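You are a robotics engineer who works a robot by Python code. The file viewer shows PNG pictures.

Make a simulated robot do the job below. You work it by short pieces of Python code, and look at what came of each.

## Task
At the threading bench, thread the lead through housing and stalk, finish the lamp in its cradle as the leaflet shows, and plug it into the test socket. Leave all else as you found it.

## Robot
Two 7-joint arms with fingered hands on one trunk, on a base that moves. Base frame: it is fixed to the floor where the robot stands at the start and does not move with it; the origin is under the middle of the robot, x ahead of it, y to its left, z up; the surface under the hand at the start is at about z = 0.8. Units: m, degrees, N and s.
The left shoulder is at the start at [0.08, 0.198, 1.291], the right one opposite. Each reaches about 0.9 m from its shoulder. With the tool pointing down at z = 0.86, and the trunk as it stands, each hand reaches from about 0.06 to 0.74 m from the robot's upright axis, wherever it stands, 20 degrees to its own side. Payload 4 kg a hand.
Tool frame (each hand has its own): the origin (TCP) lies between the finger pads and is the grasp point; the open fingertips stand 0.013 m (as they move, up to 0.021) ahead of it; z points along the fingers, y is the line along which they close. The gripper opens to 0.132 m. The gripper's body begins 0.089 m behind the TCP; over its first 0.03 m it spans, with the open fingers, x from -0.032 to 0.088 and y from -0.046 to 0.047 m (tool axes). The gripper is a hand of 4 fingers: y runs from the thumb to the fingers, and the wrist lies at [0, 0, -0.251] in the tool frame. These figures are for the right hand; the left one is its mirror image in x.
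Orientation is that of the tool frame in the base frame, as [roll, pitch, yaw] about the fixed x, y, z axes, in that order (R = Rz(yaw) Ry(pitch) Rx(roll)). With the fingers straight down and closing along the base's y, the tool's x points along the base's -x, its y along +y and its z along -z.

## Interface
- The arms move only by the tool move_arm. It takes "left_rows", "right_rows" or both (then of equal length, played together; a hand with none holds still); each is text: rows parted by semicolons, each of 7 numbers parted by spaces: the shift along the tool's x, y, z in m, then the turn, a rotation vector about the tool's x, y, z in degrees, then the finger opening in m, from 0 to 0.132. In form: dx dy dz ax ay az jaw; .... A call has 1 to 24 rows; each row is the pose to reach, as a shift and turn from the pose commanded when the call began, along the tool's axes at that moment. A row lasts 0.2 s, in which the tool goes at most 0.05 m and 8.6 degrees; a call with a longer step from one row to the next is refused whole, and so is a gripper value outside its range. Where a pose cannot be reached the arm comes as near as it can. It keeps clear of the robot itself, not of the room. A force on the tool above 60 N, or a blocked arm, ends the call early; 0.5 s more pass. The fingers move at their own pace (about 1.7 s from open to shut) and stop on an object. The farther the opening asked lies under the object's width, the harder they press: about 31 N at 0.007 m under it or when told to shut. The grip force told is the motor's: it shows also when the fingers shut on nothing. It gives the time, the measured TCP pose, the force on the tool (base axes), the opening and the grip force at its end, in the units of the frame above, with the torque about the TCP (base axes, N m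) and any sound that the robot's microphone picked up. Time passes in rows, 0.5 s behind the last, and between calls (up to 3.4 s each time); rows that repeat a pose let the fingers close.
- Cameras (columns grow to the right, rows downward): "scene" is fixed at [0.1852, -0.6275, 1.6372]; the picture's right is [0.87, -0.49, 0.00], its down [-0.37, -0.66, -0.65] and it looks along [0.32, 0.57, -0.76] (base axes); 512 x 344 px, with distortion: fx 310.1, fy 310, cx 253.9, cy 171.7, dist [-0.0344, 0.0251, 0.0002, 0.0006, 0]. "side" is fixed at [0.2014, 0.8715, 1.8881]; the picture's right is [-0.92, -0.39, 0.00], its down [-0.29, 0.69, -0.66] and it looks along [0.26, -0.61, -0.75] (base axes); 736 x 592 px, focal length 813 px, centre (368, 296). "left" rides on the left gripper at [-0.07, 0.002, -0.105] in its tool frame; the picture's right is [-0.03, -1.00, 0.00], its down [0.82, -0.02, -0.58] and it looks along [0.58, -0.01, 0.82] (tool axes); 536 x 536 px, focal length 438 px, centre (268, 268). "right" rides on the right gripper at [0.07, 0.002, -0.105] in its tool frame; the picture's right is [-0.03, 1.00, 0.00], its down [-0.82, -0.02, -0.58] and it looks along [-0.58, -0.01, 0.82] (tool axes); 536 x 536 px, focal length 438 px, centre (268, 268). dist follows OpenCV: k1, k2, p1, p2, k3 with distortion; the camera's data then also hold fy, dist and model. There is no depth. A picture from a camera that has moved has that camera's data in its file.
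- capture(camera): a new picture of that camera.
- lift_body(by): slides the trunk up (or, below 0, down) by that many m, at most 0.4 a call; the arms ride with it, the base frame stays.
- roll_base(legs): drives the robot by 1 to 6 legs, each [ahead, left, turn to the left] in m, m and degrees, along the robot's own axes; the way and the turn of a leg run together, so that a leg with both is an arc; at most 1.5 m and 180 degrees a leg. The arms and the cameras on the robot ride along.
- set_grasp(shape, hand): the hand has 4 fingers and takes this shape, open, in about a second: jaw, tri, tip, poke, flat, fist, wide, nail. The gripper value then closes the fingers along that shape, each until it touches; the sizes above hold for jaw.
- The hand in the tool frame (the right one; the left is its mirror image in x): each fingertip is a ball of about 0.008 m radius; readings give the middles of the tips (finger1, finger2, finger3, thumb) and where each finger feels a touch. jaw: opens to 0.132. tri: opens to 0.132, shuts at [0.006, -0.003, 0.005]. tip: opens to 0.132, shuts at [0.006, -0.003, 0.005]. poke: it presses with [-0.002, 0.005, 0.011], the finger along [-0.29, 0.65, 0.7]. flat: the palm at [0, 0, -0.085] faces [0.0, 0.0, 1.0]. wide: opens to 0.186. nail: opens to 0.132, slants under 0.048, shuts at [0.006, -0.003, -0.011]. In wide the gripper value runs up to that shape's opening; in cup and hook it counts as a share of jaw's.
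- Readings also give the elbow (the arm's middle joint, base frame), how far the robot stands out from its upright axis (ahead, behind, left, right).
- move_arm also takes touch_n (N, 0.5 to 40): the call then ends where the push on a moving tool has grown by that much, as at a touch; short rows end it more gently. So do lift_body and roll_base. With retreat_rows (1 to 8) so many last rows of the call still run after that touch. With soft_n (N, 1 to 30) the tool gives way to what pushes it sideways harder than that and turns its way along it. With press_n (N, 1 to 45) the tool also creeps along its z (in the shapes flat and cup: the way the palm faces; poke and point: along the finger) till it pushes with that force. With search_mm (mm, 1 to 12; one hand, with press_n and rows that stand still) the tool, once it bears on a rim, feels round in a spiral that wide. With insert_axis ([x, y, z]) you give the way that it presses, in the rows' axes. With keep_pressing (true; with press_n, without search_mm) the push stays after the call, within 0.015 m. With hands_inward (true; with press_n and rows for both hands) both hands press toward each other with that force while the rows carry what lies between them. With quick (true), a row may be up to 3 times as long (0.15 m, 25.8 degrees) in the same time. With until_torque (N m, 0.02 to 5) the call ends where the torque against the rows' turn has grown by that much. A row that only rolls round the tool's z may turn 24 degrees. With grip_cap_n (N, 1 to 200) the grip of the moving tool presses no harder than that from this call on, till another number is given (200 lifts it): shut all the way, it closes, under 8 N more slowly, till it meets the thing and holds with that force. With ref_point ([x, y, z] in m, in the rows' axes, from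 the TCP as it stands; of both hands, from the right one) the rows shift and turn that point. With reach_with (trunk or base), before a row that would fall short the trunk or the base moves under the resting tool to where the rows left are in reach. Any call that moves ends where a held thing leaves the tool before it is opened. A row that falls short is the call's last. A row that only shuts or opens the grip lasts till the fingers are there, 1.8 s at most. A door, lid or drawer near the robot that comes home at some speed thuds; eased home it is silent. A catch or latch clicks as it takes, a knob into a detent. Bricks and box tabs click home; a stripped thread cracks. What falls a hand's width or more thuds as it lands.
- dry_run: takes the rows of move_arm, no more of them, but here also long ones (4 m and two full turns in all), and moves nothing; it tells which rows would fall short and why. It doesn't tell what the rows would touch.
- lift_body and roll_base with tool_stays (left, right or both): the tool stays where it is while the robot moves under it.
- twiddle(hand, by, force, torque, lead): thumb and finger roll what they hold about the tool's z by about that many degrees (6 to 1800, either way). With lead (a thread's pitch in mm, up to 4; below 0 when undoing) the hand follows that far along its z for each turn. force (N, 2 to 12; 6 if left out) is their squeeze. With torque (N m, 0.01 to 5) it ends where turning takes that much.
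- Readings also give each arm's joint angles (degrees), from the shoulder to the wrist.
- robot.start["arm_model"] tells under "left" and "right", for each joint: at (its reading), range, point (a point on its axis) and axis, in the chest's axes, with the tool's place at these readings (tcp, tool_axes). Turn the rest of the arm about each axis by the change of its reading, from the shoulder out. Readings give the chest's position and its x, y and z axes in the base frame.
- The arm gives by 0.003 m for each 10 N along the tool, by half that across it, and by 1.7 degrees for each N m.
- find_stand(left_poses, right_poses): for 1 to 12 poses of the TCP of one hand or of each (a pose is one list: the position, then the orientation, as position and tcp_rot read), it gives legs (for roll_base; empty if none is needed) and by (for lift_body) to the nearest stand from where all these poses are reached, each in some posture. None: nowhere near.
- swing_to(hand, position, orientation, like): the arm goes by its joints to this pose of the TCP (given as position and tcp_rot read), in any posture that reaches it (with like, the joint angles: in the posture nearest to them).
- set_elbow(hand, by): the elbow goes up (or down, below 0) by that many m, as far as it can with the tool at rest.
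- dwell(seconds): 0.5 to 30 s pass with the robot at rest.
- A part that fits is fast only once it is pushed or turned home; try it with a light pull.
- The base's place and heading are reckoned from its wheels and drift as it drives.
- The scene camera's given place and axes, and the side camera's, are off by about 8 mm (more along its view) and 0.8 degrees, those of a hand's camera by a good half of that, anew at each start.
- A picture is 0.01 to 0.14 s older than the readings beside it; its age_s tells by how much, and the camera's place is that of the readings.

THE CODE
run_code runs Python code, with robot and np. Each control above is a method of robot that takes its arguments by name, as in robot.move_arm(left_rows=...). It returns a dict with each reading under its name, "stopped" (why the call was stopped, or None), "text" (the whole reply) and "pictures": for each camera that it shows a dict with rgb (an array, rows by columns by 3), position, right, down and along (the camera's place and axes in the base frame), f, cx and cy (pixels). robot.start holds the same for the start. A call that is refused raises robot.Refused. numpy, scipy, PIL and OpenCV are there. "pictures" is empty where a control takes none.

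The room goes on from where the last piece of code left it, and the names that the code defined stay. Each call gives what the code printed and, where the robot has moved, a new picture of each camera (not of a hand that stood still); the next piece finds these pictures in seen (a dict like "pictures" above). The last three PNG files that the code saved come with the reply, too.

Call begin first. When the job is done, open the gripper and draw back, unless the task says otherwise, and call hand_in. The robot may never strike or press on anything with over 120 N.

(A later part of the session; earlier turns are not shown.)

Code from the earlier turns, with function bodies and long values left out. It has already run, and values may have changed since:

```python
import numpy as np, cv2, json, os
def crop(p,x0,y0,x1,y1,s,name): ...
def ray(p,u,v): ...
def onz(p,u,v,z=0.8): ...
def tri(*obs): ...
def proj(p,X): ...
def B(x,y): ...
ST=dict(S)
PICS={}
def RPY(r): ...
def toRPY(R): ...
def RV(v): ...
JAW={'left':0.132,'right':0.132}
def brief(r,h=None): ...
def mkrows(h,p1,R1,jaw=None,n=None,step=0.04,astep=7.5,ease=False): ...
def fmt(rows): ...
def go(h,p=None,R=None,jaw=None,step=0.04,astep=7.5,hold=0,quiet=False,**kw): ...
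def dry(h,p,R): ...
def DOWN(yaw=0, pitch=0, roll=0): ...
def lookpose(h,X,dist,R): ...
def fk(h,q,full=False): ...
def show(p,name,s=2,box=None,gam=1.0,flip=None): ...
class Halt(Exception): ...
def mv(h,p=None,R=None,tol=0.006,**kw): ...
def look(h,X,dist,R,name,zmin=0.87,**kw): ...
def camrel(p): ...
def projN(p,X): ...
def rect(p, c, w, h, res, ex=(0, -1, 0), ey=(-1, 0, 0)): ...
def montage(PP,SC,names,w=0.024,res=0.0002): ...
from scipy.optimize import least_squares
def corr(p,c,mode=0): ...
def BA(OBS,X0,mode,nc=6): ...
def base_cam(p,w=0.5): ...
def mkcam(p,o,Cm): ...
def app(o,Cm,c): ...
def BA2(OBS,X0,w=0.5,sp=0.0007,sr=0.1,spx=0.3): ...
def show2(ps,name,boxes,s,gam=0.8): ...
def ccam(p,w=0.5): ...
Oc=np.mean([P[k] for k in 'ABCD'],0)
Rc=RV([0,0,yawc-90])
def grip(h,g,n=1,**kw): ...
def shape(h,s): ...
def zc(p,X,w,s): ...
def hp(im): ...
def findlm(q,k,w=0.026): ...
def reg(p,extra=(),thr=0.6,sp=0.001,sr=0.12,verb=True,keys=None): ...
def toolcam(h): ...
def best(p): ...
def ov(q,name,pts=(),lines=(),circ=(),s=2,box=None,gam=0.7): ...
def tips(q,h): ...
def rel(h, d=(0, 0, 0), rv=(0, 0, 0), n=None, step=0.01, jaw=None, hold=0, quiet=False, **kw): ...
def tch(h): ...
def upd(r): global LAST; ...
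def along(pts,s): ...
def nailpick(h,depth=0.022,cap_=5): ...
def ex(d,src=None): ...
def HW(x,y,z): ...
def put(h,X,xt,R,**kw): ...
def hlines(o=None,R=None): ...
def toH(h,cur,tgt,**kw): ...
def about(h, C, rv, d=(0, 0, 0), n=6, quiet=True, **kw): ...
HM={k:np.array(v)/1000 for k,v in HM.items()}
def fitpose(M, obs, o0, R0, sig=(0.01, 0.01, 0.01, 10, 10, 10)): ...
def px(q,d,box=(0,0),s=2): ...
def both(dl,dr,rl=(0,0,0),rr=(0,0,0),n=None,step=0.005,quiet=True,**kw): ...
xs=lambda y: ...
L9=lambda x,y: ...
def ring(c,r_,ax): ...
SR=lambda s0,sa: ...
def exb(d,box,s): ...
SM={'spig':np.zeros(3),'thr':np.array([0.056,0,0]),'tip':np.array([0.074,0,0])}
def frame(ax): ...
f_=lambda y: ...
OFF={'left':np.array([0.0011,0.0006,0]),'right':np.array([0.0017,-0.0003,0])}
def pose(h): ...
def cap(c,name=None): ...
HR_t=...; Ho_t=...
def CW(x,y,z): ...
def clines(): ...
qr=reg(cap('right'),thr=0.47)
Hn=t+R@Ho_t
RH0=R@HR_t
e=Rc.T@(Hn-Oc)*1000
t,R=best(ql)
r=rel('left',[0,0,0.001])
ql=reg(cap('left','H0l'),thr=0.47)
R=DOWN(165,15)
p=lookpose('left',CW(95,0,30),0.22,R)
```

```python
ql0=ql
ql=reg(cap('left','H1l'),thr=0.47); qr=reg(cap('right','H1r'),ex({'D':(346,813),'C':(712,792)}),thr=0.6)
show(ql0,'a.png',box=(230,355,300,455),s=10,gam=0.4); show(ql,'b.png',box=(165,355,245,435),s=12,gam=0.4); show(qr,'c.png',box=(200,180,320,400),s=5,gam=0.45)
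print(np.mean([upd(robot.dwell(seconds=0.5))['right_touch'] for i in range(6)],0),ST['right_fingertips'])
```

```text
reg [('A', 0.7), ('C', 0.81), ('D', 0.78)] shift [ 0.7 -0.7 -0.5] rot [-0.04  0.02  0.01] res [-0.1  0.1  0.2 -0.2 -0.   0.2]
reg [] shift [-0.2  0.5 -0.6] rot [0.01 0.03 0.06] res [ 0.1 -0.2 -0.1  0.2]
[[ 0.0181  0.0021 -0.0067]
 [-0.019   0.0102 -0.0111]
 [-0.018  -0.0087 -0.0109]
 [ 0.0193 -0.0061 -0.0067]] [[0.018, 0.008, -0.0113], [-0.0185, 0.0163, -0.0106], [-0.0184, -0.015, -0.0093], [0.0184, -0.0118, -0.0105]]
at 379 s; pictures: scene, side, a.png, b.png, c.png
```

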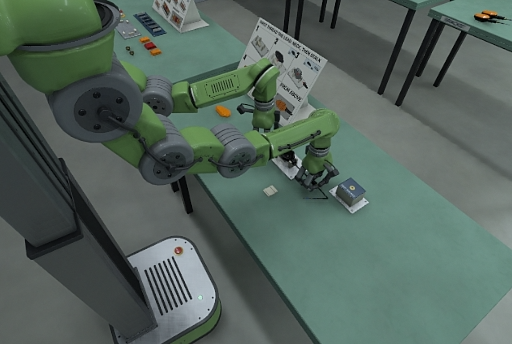

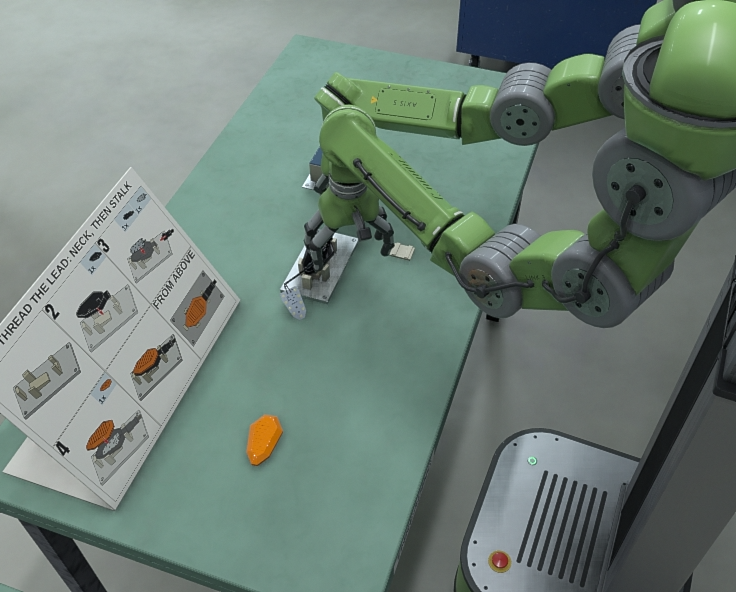

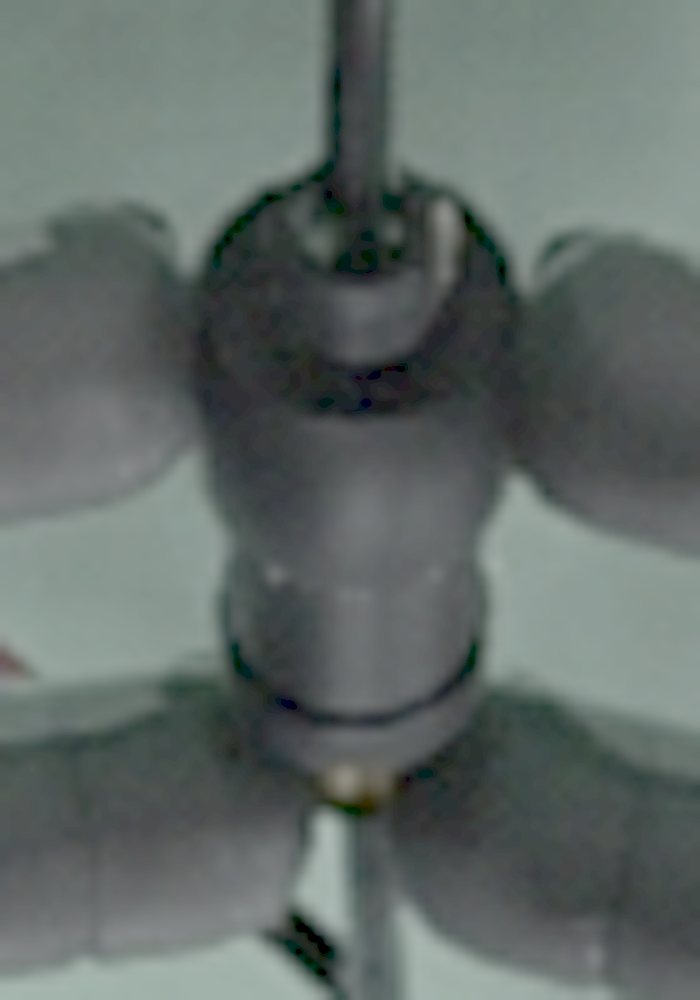

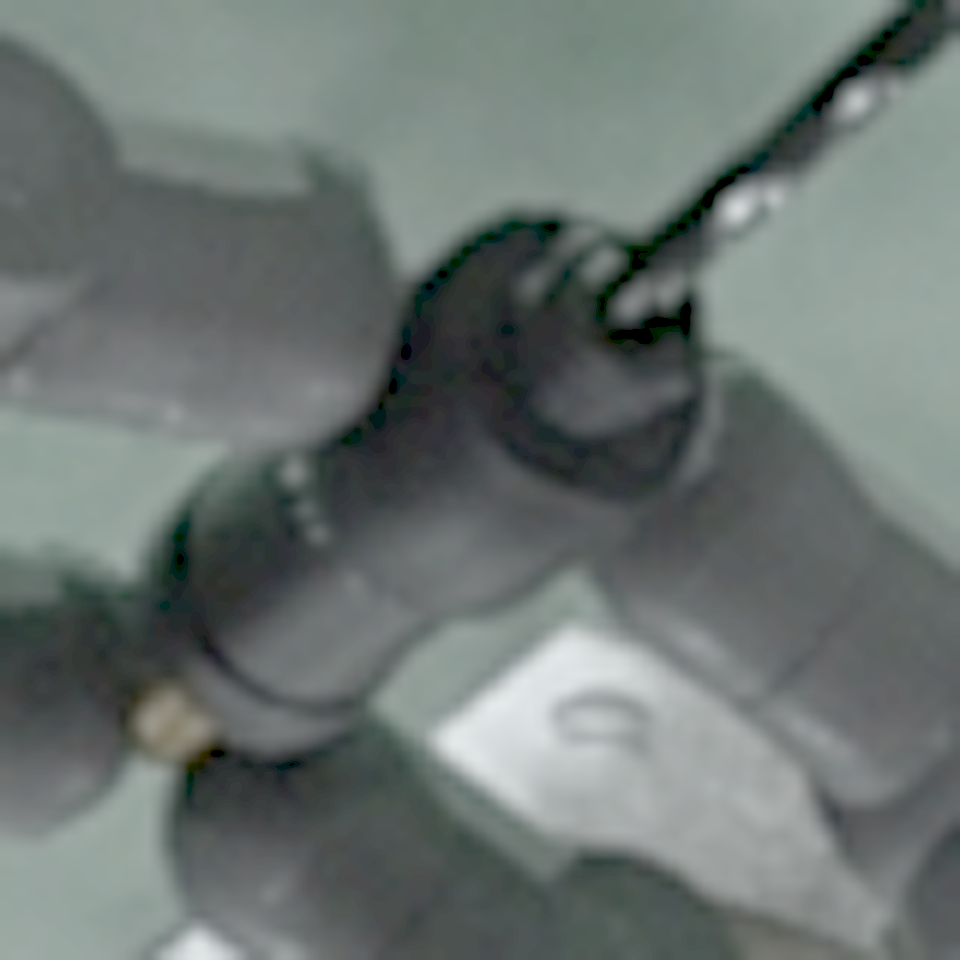

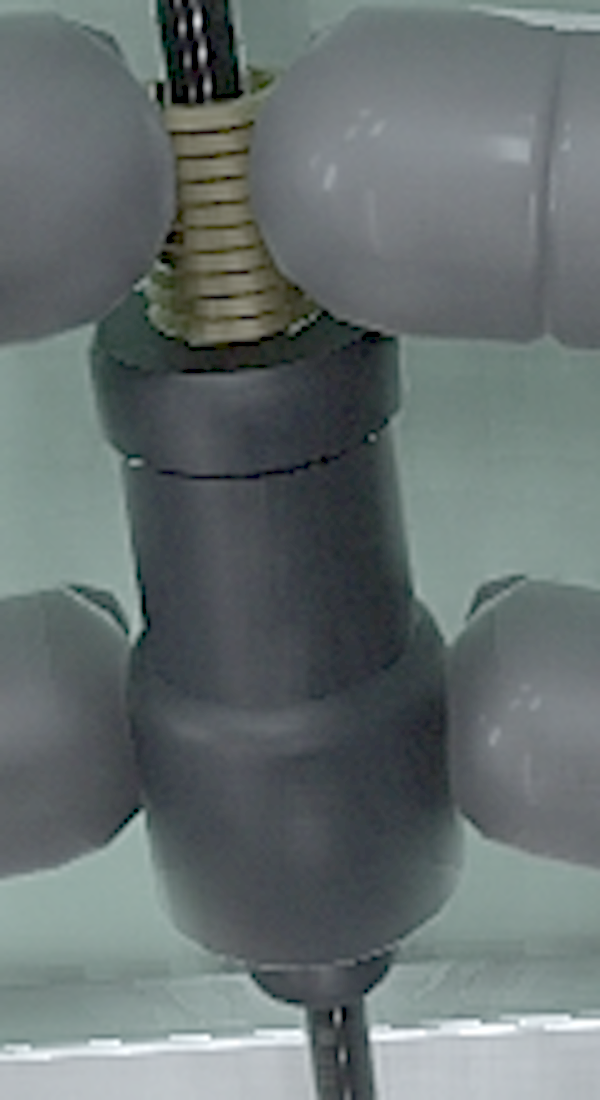

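```python
print(list(PICS.keys()))
print(SM); print(HM); print(OFF, JAW)
print(pose('right'),pose('left'))
```

```text
['leaf0', 'leaf1', 'leaf2', 'leaf3', 'L0', 'L1', 'L2', 'L3', 'L4', 'L5', 'L6', 'L7', 'L8', 'L9', 'L10', 'L11', 'L12', 'L13', 'L14', 'L15', 'R0', 'R1', 'R2', 'R3', 'R4', 'R5', 'R6', 'R7', 'R8', 'R9', 'R10', 'R11', 'T0', 'T1r', 'T1l', 'T2l', 'T2r', 'T3r', 'T3l', 'T4r', 'T4l', 'S0r', 'S0l', 'S1l', 'S1r', 'H0l', 'H1l', 'H1r']
{'spig': array([0., 0., 0.]), 'thr': array([0.056, 0.   , 0.   ]), 'tip': array([0.074, 0.   , 0.   ])}
{'Hw+': array([-0.0233,  0.0254,  0.    ]), 'Hw-': array([-0.0233, -0.0254,  0.    ]), 'Hn+': array([0.    , 0.0096, 0.    ]), 'Hn-': array([ 0.    , -0.0096,  0.    ]), 'Hm+': array([-0.0691,  0.0173,  0.    ]), 'Hm-': array([-0.0691, -0.0173,  0.    ]), 'Ht+': array([-0.0865,  0.0045,  0.    ]), 'Ht-': array([-0.0865, -0.0045,  0.    ]), 'boss': array([-0.0551,  0.    , -0.013 ]), 'neck': array([ 0.0136,  0.    , -0.011 ]), 'rib+': array([-0.023 ,  0.0107, -0.0123]), 'rib-': array([-0.023 , -0.0107, -0.0123])}
{'left': array([0.0011, 0.0006, 0.    ]), 'right': array([ 0.0017, -0.0003,  0.    ])} {'left': 0.1, 'right': 0.0}
(array([ 0.6994, -0.1825,  0.8247]), array([[ 0.007 , -1.    ,  0.0058],
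       [-0.9962, -0.0074, -0.0871],
       [ 0.0872, -0.0052, -0.9962]])) (array([0.6199, 0.0014, 0.9021]), array([[ 0.6406, -0.766 ,  0.0527],
       [-0.7635, -0.6428, -0.0628],
       [ 0.0819, -0.    , -0.9966]]))
at 379 s; pictures: none, as the robot has not moved
```

```python
show(ql0,'a.png',2,gam=0.7); show(ql,'b.png',2,gam=0.7); show(qr,'c.png',2,gam=0.7)
```

```text
at 379 s; pictures: a.png, b.png, c.png
```

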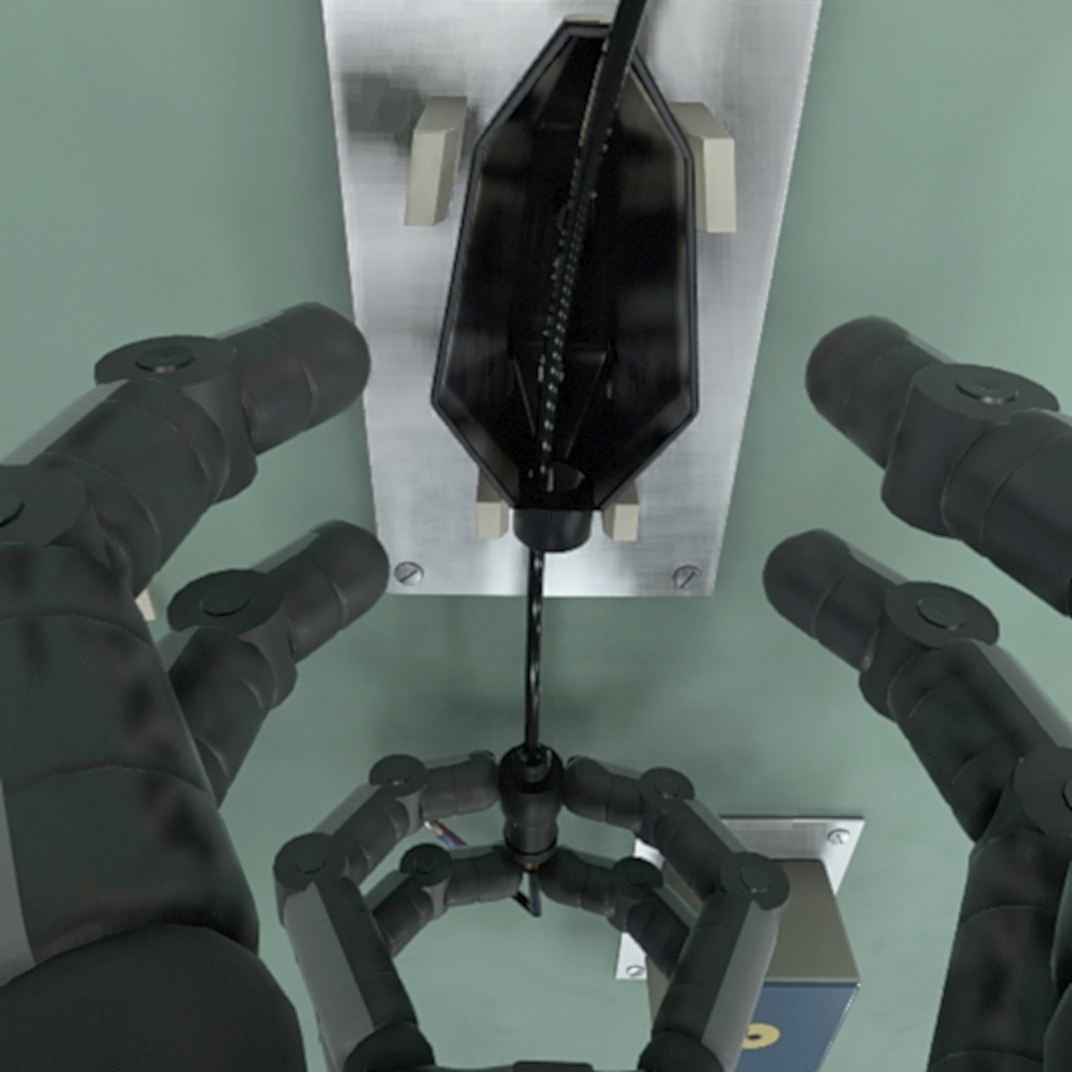

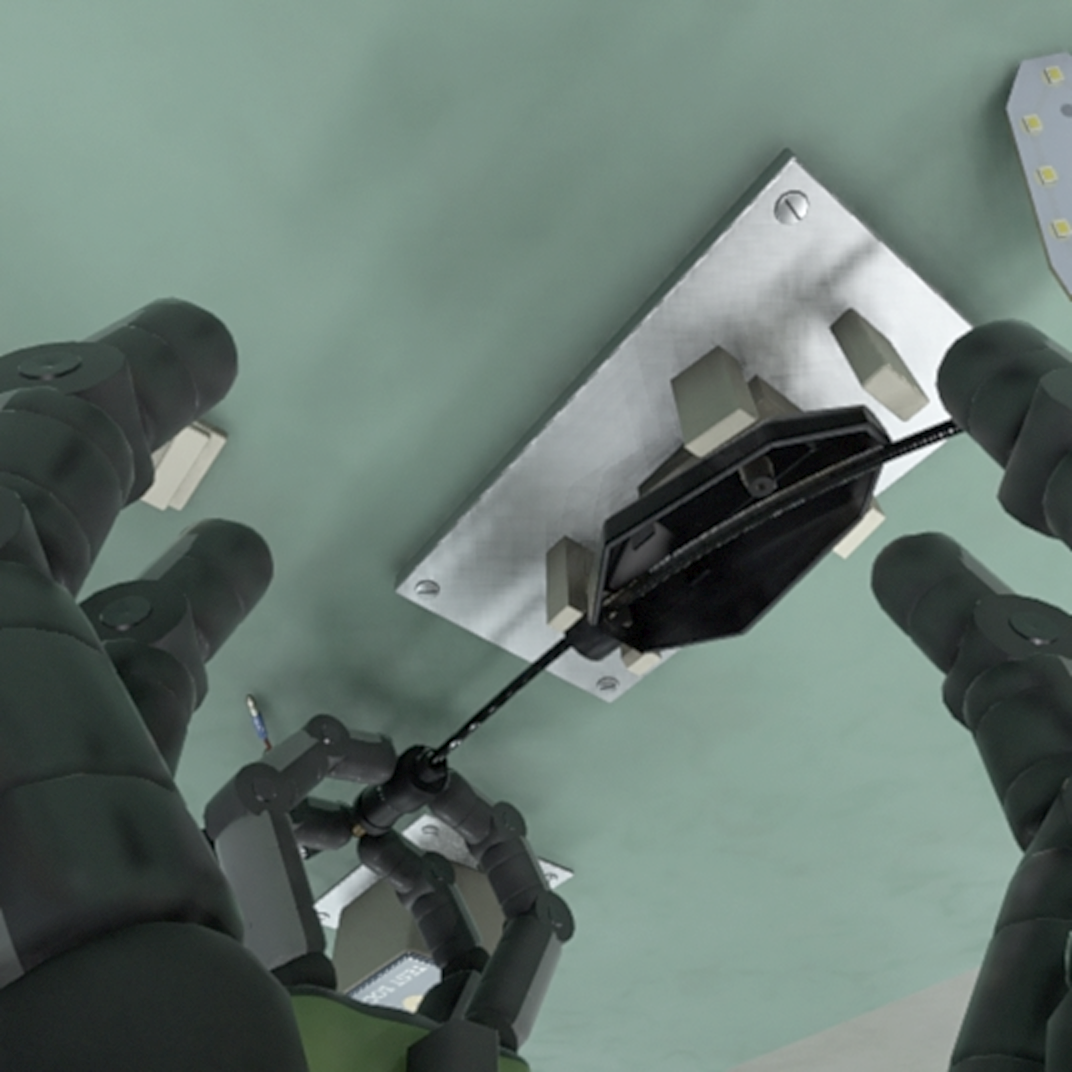

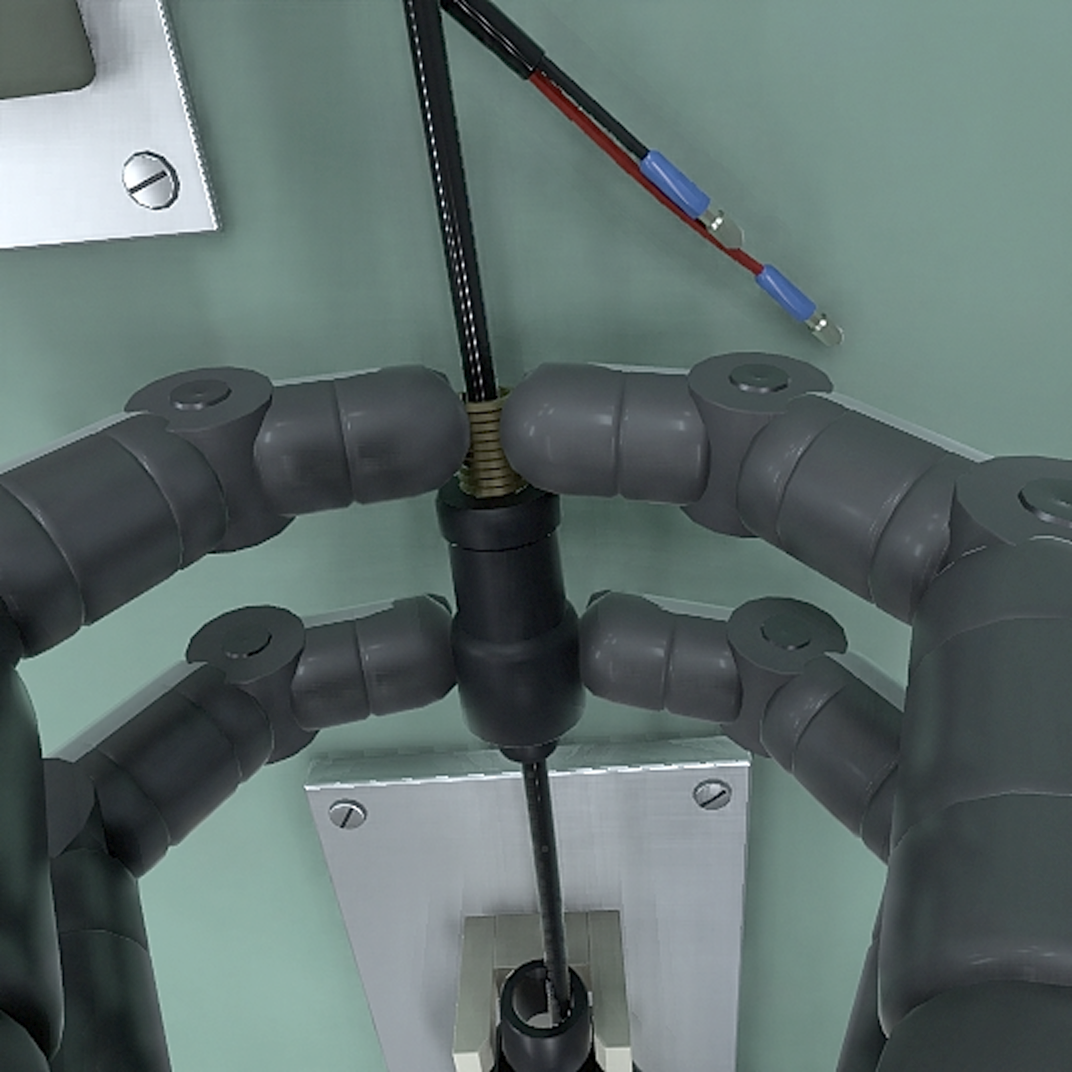

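```python
X,e=tri((ql0,230+35.8,355+22.5),(ql,165+625/12,355+295/12)); print('spig',X,e, Rc.T@(X-Oc)*1000)
t,R=best(qr); print('tool',t,toRPY(R),pose('right')[0]); print('spig in tool',R.T@(X-t)*1000)
s0=X
o,d=ray(qr,242,197)
# thread end: point on the ray 56 mm from spigot
ls=np.linspace(0.05,0.2,1501);Pn=o+ls[:,None]*d;dd=np.linalg.norm(Pn-s0,axis=1)
print(dd.min(),ls[dd.argmin()])
for z in(-0.0047,):
    l=(z-(R.T@(o-t))[2])/(R.T@d)[2]; E=o+l*d; print('thr',E,R.T@(E-t)*1000,np.linalg.norm(E-s0))
sa=(E-s0)/np.linalg.norm(E-s0); print(sa,Rc.T@sa)
print('H',Hn,toRPY(RH0),Rc.T@(Hn-Oc)*1000)
def SR2(s0,sa): return [ring(s0+sa*x/1000,r_/1000,sa) for x,r_ in[(0,3.5),(0,5),(7,9),(24,9),(38,8),(43.5,8),(56,5)]]
ov(qr,'a.png',lines=SR2(s0,sa)+hlines(),s=3,box=(170,170,370,536))
ov(ql0,'b.png',lines=SR2(s0,sa)+hlines(),s=2)
ov(ql,'c.png',lines=SR2(s0,sa)+hlines(),s=3,box=(140,170,480,460))
```

```text
spig [ 0.6981 -0.1491  0.8339] [0.32, 0.32] [117.3828  -3.8216  33.9051]
tool [ 0.6994 -0.1817  0.8237] [-179.7137   -5.111   -89.5881] [ 0.6994 -0.1825  0.8247]
spig in tool [-31.5716   1.0375 -13.0537]
0.04994215591602423 0.12780000000000002
thr [ 0.7024 -0.2007  0.8302] [19.5705 -2.927  -4.7   ] 0.051971273113119255
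[ 0.0842 -0.9938 -0.0721] [ 0.9972  0.018  -0.0721]
H [ 0.6965 -0.0611  0.8442] [  0.1208  -0.0518 -86.314 ] [29.5132  0.4306 44.1751]
at 379 s; pictures: a.png, b.png, c.png
```

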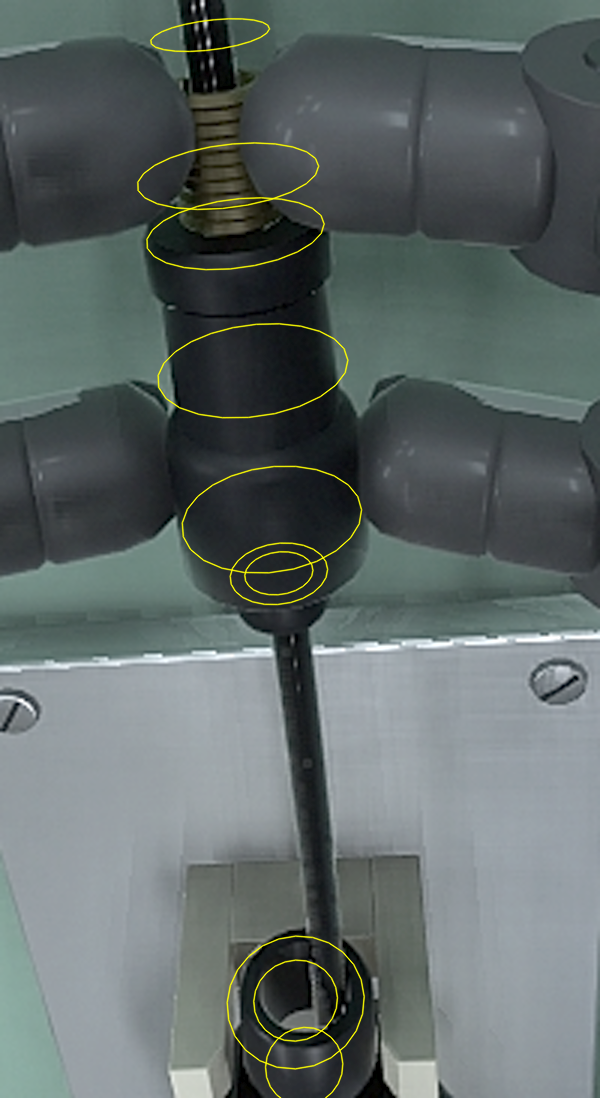

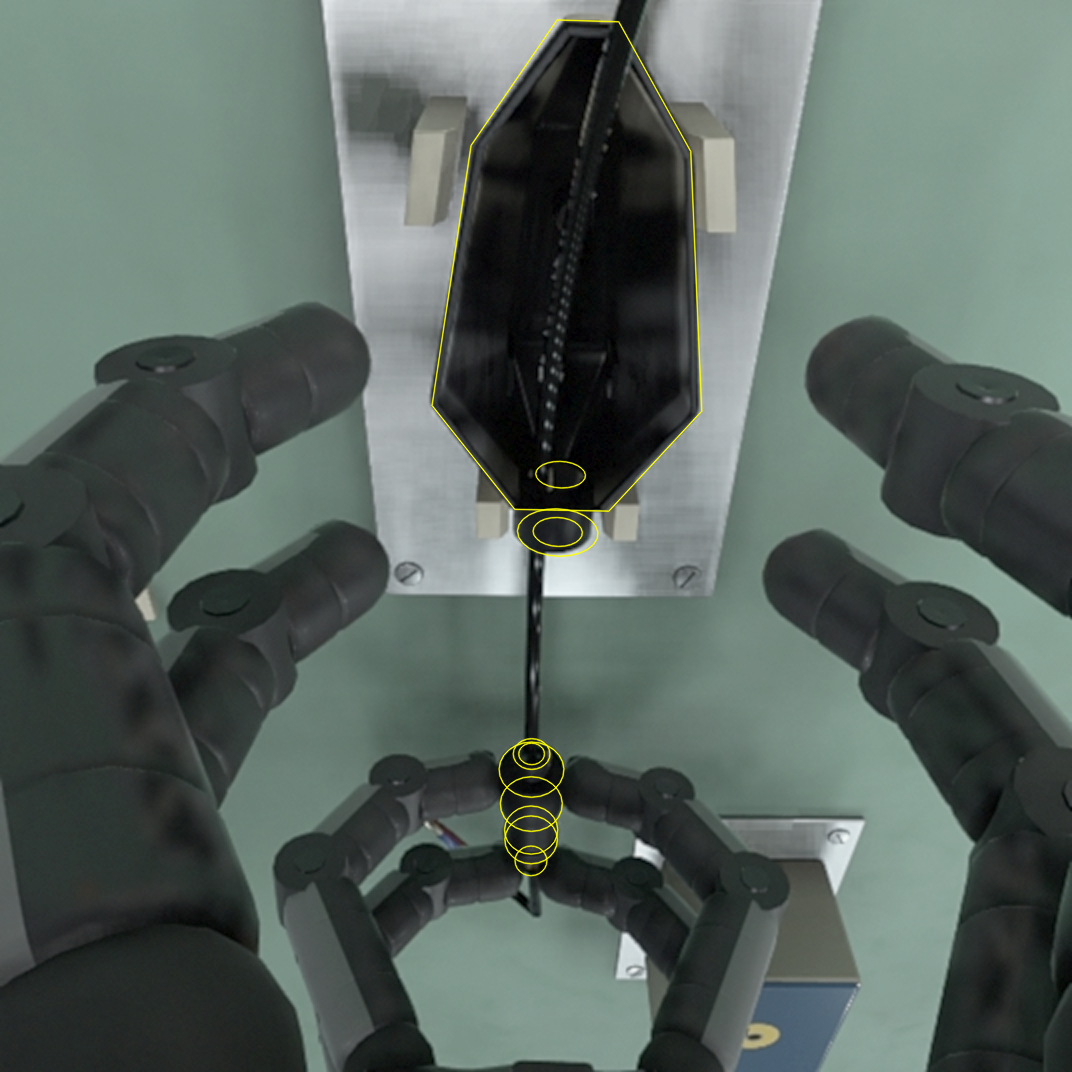

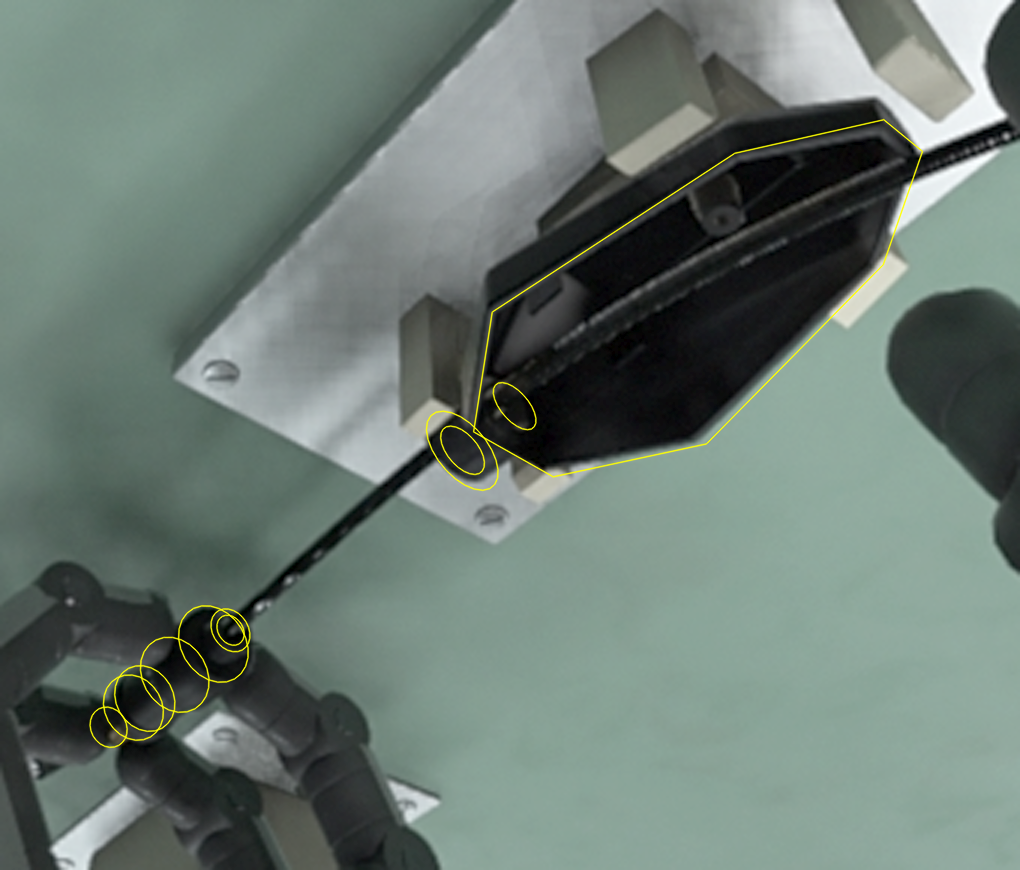

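```python
show(qr,'a.png',5,box=(200,180,320,400),gam=0.55)
show(ql0,'b.png',12,box=(235,360,300,445),gam=0.5)
show(ql,'c.png',12,box=(165,355,245,435),gam=0.5)
```

```text
at 379 s; pictures: a.png, b.png, c.png
```

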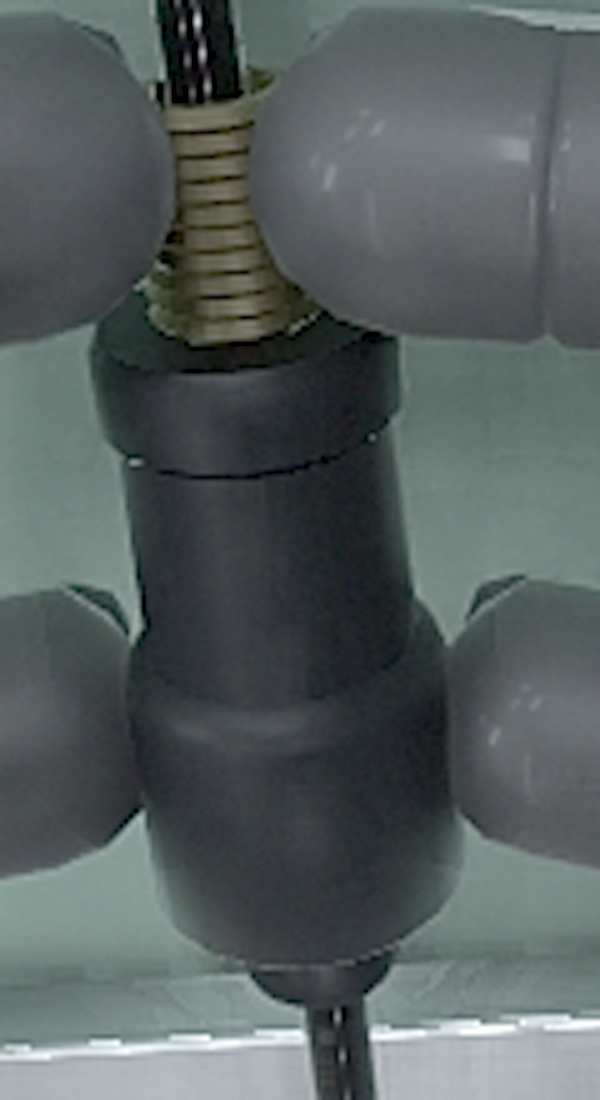

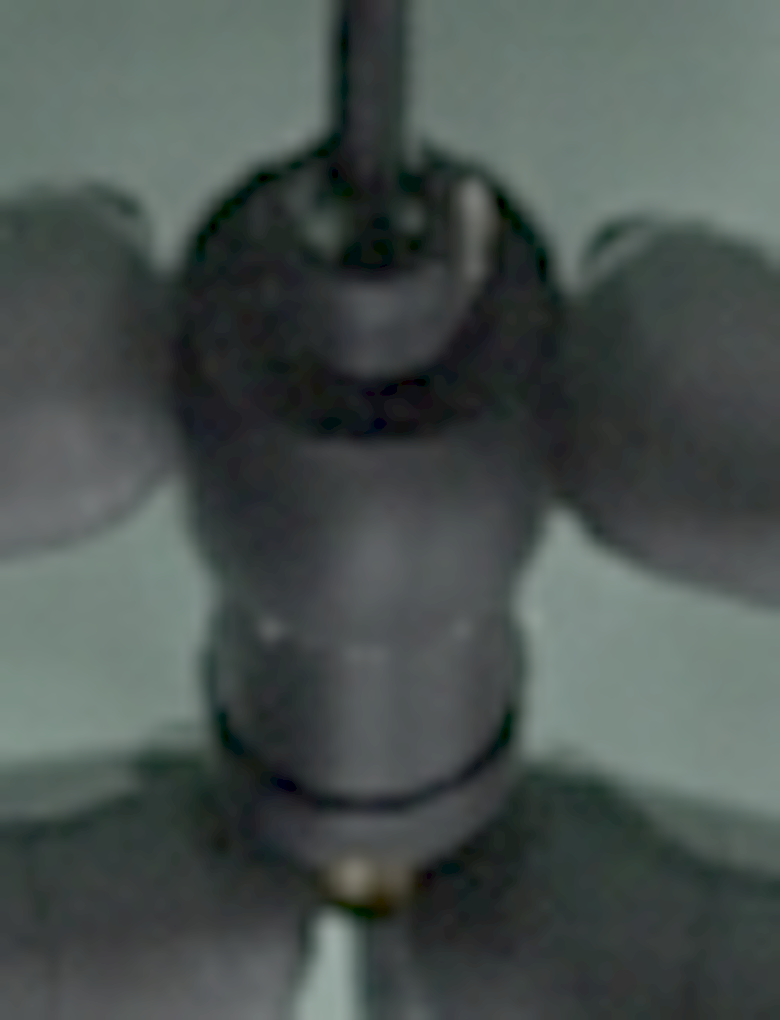

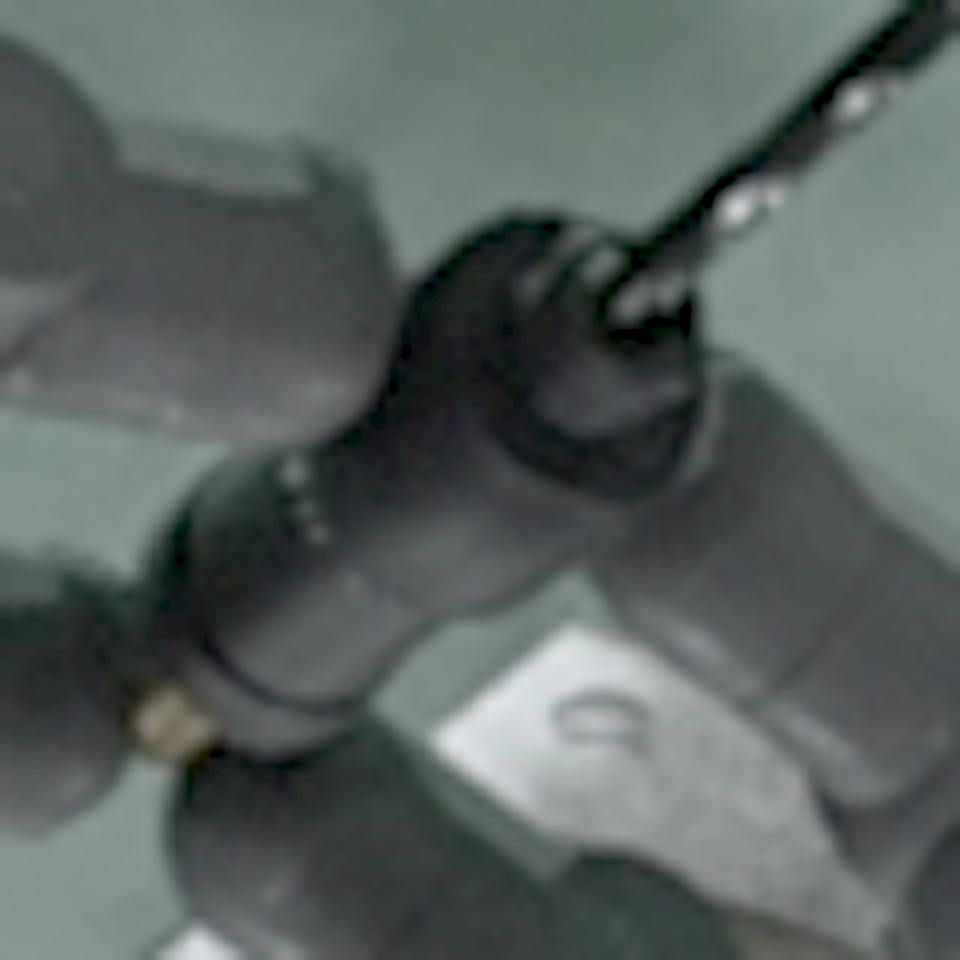

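```python
aa=np.linspace(0,2*np.pi,721)
def ringN(c,r_,ax):
    u=np.cross(ax,[0,0,1.]) if abs(ax[2])<0.9 else np.cross(ax,[1.,0,0]);u/=np.linalg.norm(u);w=np.cross(u,ax); return c+r_*(np.cos(aa)[:,None]*u+np.sin(aa)[:,None]*w)
def ringres(q,c,r_,ax,uv):
    u,v=projN(q,ringN(c,r_,ax)); d=np.hypot(u-uv[0],v-uv[1]); i=d.argmin()%720
    t=np.array([u[i+1]-u[i],v[i+1]-v[i]]);t/=np.linalg.norm(t); return t[0]*(uv[1]-v[i])-t[1]*(uv[0]-u[i])
def ro(q,box,s,d): return [(q,k,np.array(v)/s+np.array(box[:2])) for k,L in d.items() for v in L]
RG={'e':(0,5),'sh':(7,9),'sr':(7,5),'cf':(38,8),'cr':(43.5,8),'te':(56,5)}
def fitstalk(obs,s0,sa,RG=RG,free=0.7,sig=(.01,.01,.01,10,10)):
    ks=list(RG); F=frame(sa)
    def un(x):
        a=RV(F[:,1]*x[3]+F[:,2]*x[4])@sa
        return s0+x[:3],a,{k:(RG[k][0]+x[5+2*i],RG[k][1]+x[6+2*i]) for i,k in enumerate(ks)}
    def res(x):
        s,a,G=un(x)
        pr=np.array([[0.01 if k=='sh' else free,free*0.4] for k in ks]).ravel()
        return np.r_[[ringres(q,s+a*G[k][0]/1000,G[k][1]/1000,a,uv)/0.5 for q,k,uv in obs],x[:5]/np.array(sig),x[5:]/pr]
    r=least_squares(res,np.zeros(5+2*len(ks)),x_scale=np.r_[[1e-3]*3,1,1,[1]*(2*len(ks))],diff_step=None)
    s,a,G=un(r.x); print('res',(r.fun[:len(obs)]*0.5).round(1)); print({k:np.round(v,1).tolist() for k,v in G.items()})
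    print('spig C',Rc.T@(s-Oc)*1000,'axis C',Rc.T@a,'yaw,pitch',np.degrees(np.arcsin((Rc.T@a)[1:]))); return s,a,G
obs=ro(qr,(200,180),5,{'e':[(322,1003),(260,975),(380,975)],'sh':[(300,965),(200,940),(420,925),(463,860),(160,880)],'cf':[(230,475),(135,462),(375,437)],'cr':[(230,370),(95,345),(350,343)],'te':[(205,103),(270,80)]})
obs+=ro(ql0,(235,360),12,{'sh':[(370,438),(180,300),(562,310),(250,180),(510,200)],'e':[(370,283)],'sr':[(375,378)],'cf':[(370,808),(215,710),(515,705)]})
obs+=ro(ql,(165,355),12,{'sh':[(620,497),(520,455),(545,212),(700,400)],'cf':[(300,712),(215,650)]})
s1,sa1,G=fitstalk(obs,s0-sa*0.004,sa)
SRG=lambda s,a,G:[ring(s+a*x/1000,r_/1000,a) for x,r_ in G.values()]
t,R=best(qr); print('in tool',R.T@(s1-t)*1000,R.T@sa1,R.T@(s1+sa1*0.056-t)*1000)
ov(qr,'a.png',lines=SRG(s1,sa1,G),s=5,box=(200,180,320,400))
ov(ql0,'b.png',lines=SRG(s1,sa1,G),s=12,box=(235,360,300,445),gam=.5)
ov(ql,'c.png',lines=SRG(s1,sa1,G),s=12,box=(165,355,245,435),gam=.5)
```

```text
res [-0.6  0.9  0.2 -0.2 -0.1 -0.2 -1.  -1.1  0.6 -0.  -0.5  0.4  0.1 -0.5 -0.8  0.9 -0.8 -0.6  0.7 -1.5 -0.9  0.3  0.   0.1 -0.3  0.2 -0.6 -1.3 -0.4 -0.9 -0.1
 -0.7]
{'e': [0.5, 4.5], 'sh': [7.0, 8.8], 'sr': [7.1, 5.0], 'cf': [37.7, 7.8], 'cr': [43.7, 8.0], 'te': [56.6, 4.9]}
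spig C [114.5782  -4.1215  35.4067] axis C [ 0.9989  0.0167 -0.0446] yaw,pitch [ 0.9567 -2.5568]
in tool [-34.2086   1.4944 -14.7994] [ 0.9882 -0.0752  0.1335] [21.1297 -2.7172 -7.3207]
at 379 s; pictures: a.png, b.png, c.png
```

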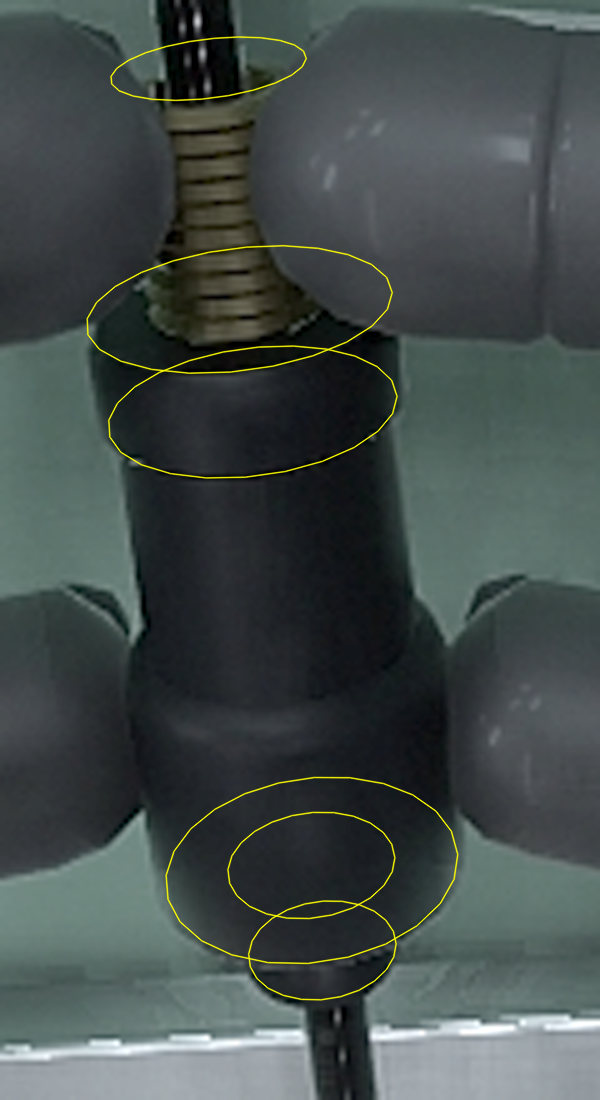

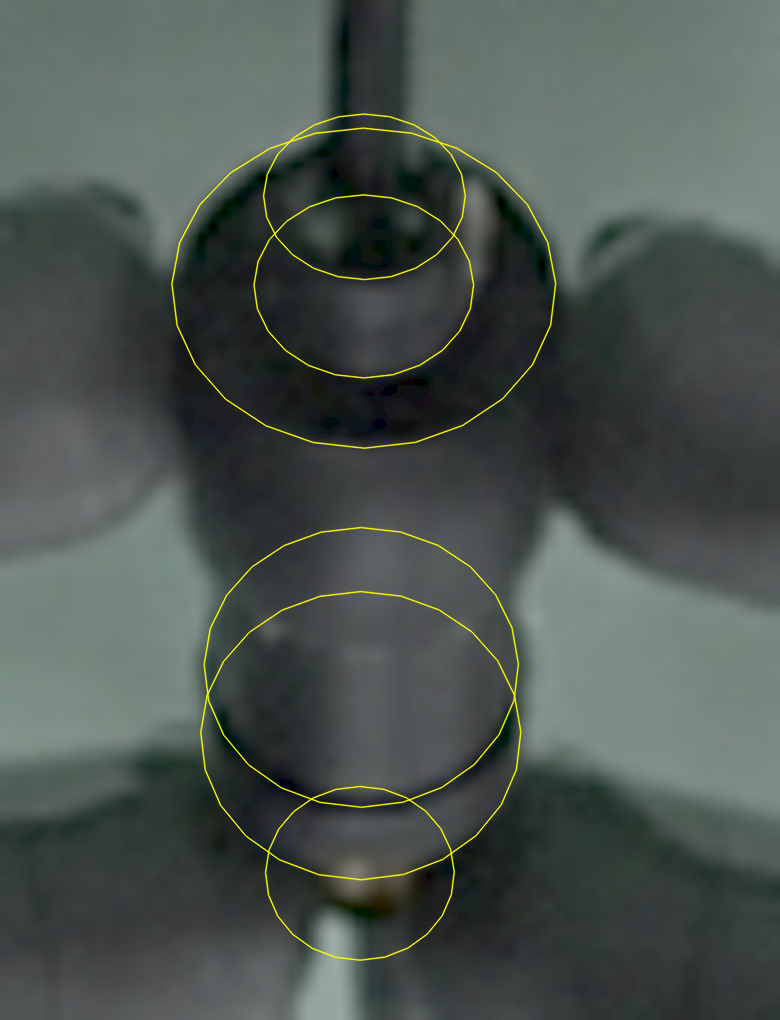

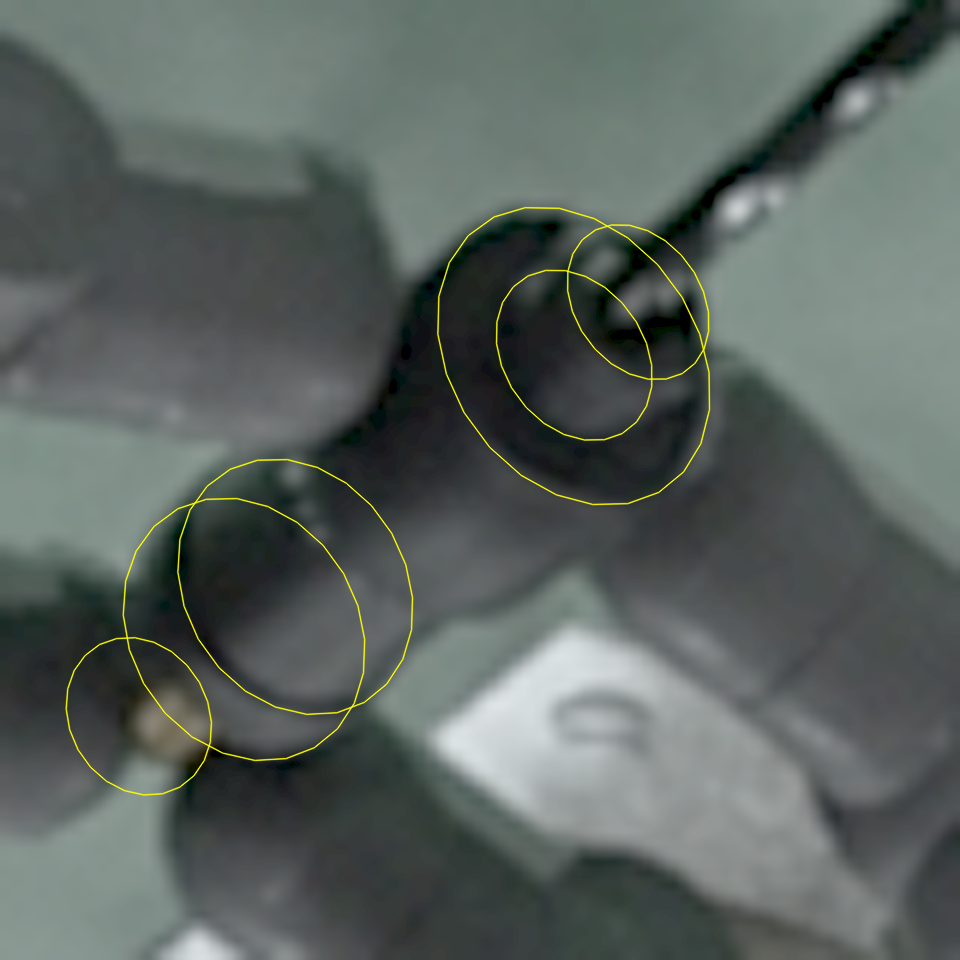

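```python
sp=s1.copy()
# level (front up by 3 deg -> turn about cradle y), yaw -1
rv=Rc@np.array([0,-3.0,-1.0])
print('new axis',Rc.T@RV(rv)@sa1)
r=about('right',sp,rv,d=Rc@np.array([-15,2.0,-1.0])/1000,n=6,quiet=False)
r=rel('right',Rc@np.array([-30,1.5,-1.0])/1000,step=0.004)
tch('right')
p=cap('right','I0r'); qr=reg(p,thr=0.47); show(qr,'a.png',2,gam=0.7)
p=cap('left','I0l'); ql=reg(p,thr=0.47); show(ql,'b.png',2,gam=0.7)
```

```text
new axis [ 1.     -0.0008  0.0077]
right p [0.7001, -0.1661, 0.8235] r [-179.1, -8.2, -90.7] F [-0.2, 0.0, -0.2] T [0.04, 0.04, -0.01] gap 0.0091 gf 2.7 j [-6.9, 24.5, 23.3, 37.3, 139.7, 102.9, -23.6]
  t 380.3 stopped None {'right_touch': [[0.0178, 0.0019, -0.0071], [-0.0189, 0.0099, -0.0123], [-0.0179, -0.0088, -0.0109], [0.0189, -0.0062, -0.0069]], "right joints allow a turn about the tool's z of": [190.0, -150.0], 'stops so far': 2}
right p [0.699, -0.1377, 0.8227] r [-179.1, -8.1, -90.6] F [0.1, -0.3, -0.5] T [-0.04, 0.03, 0.02] gap 0.0091 gf 3.0 j [-10.1, 26.2, 21.8, 36.4, 139.8, 102.6, -20.1]
  t 382.2 stopped None {'right_touch': [[0.0179, 0.0016, -0.0065], [-0.0192, 0.01, -0.0126], [-0.0173, -0.0087, -0.0108], [0.0194, -0.0056, -0.0069]], "right joints allow a turn about the tool's z of": [190.0, -160.0], 'stops so far': 2}
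  tips [[0.018, 0.008, -0.0113], [-0.0185, 0.0163, -0.0106], [-0.0184, -0.015, -0.0093], [0.0184, -0.0118, -0.0105]] touch [[0.0179, 0.0016, -0.0065], [-0.0192, 0.01, -0.0126], [-0.0173, -0.0087, -0.0108], [0.0194, -0.0056, -0.0069]]
no landmarks
reg [('A', 0.71), ('C', 0.81), ('D', 0.81)] shift [ 0.8 -1.2  0.1] rot [-0.05 -0.01  0.  ] res [-0.   0.1 -0.  -0.   0.1 -0. ]
at 382 s; pictures: scene, right, side, a.png, b.png
```

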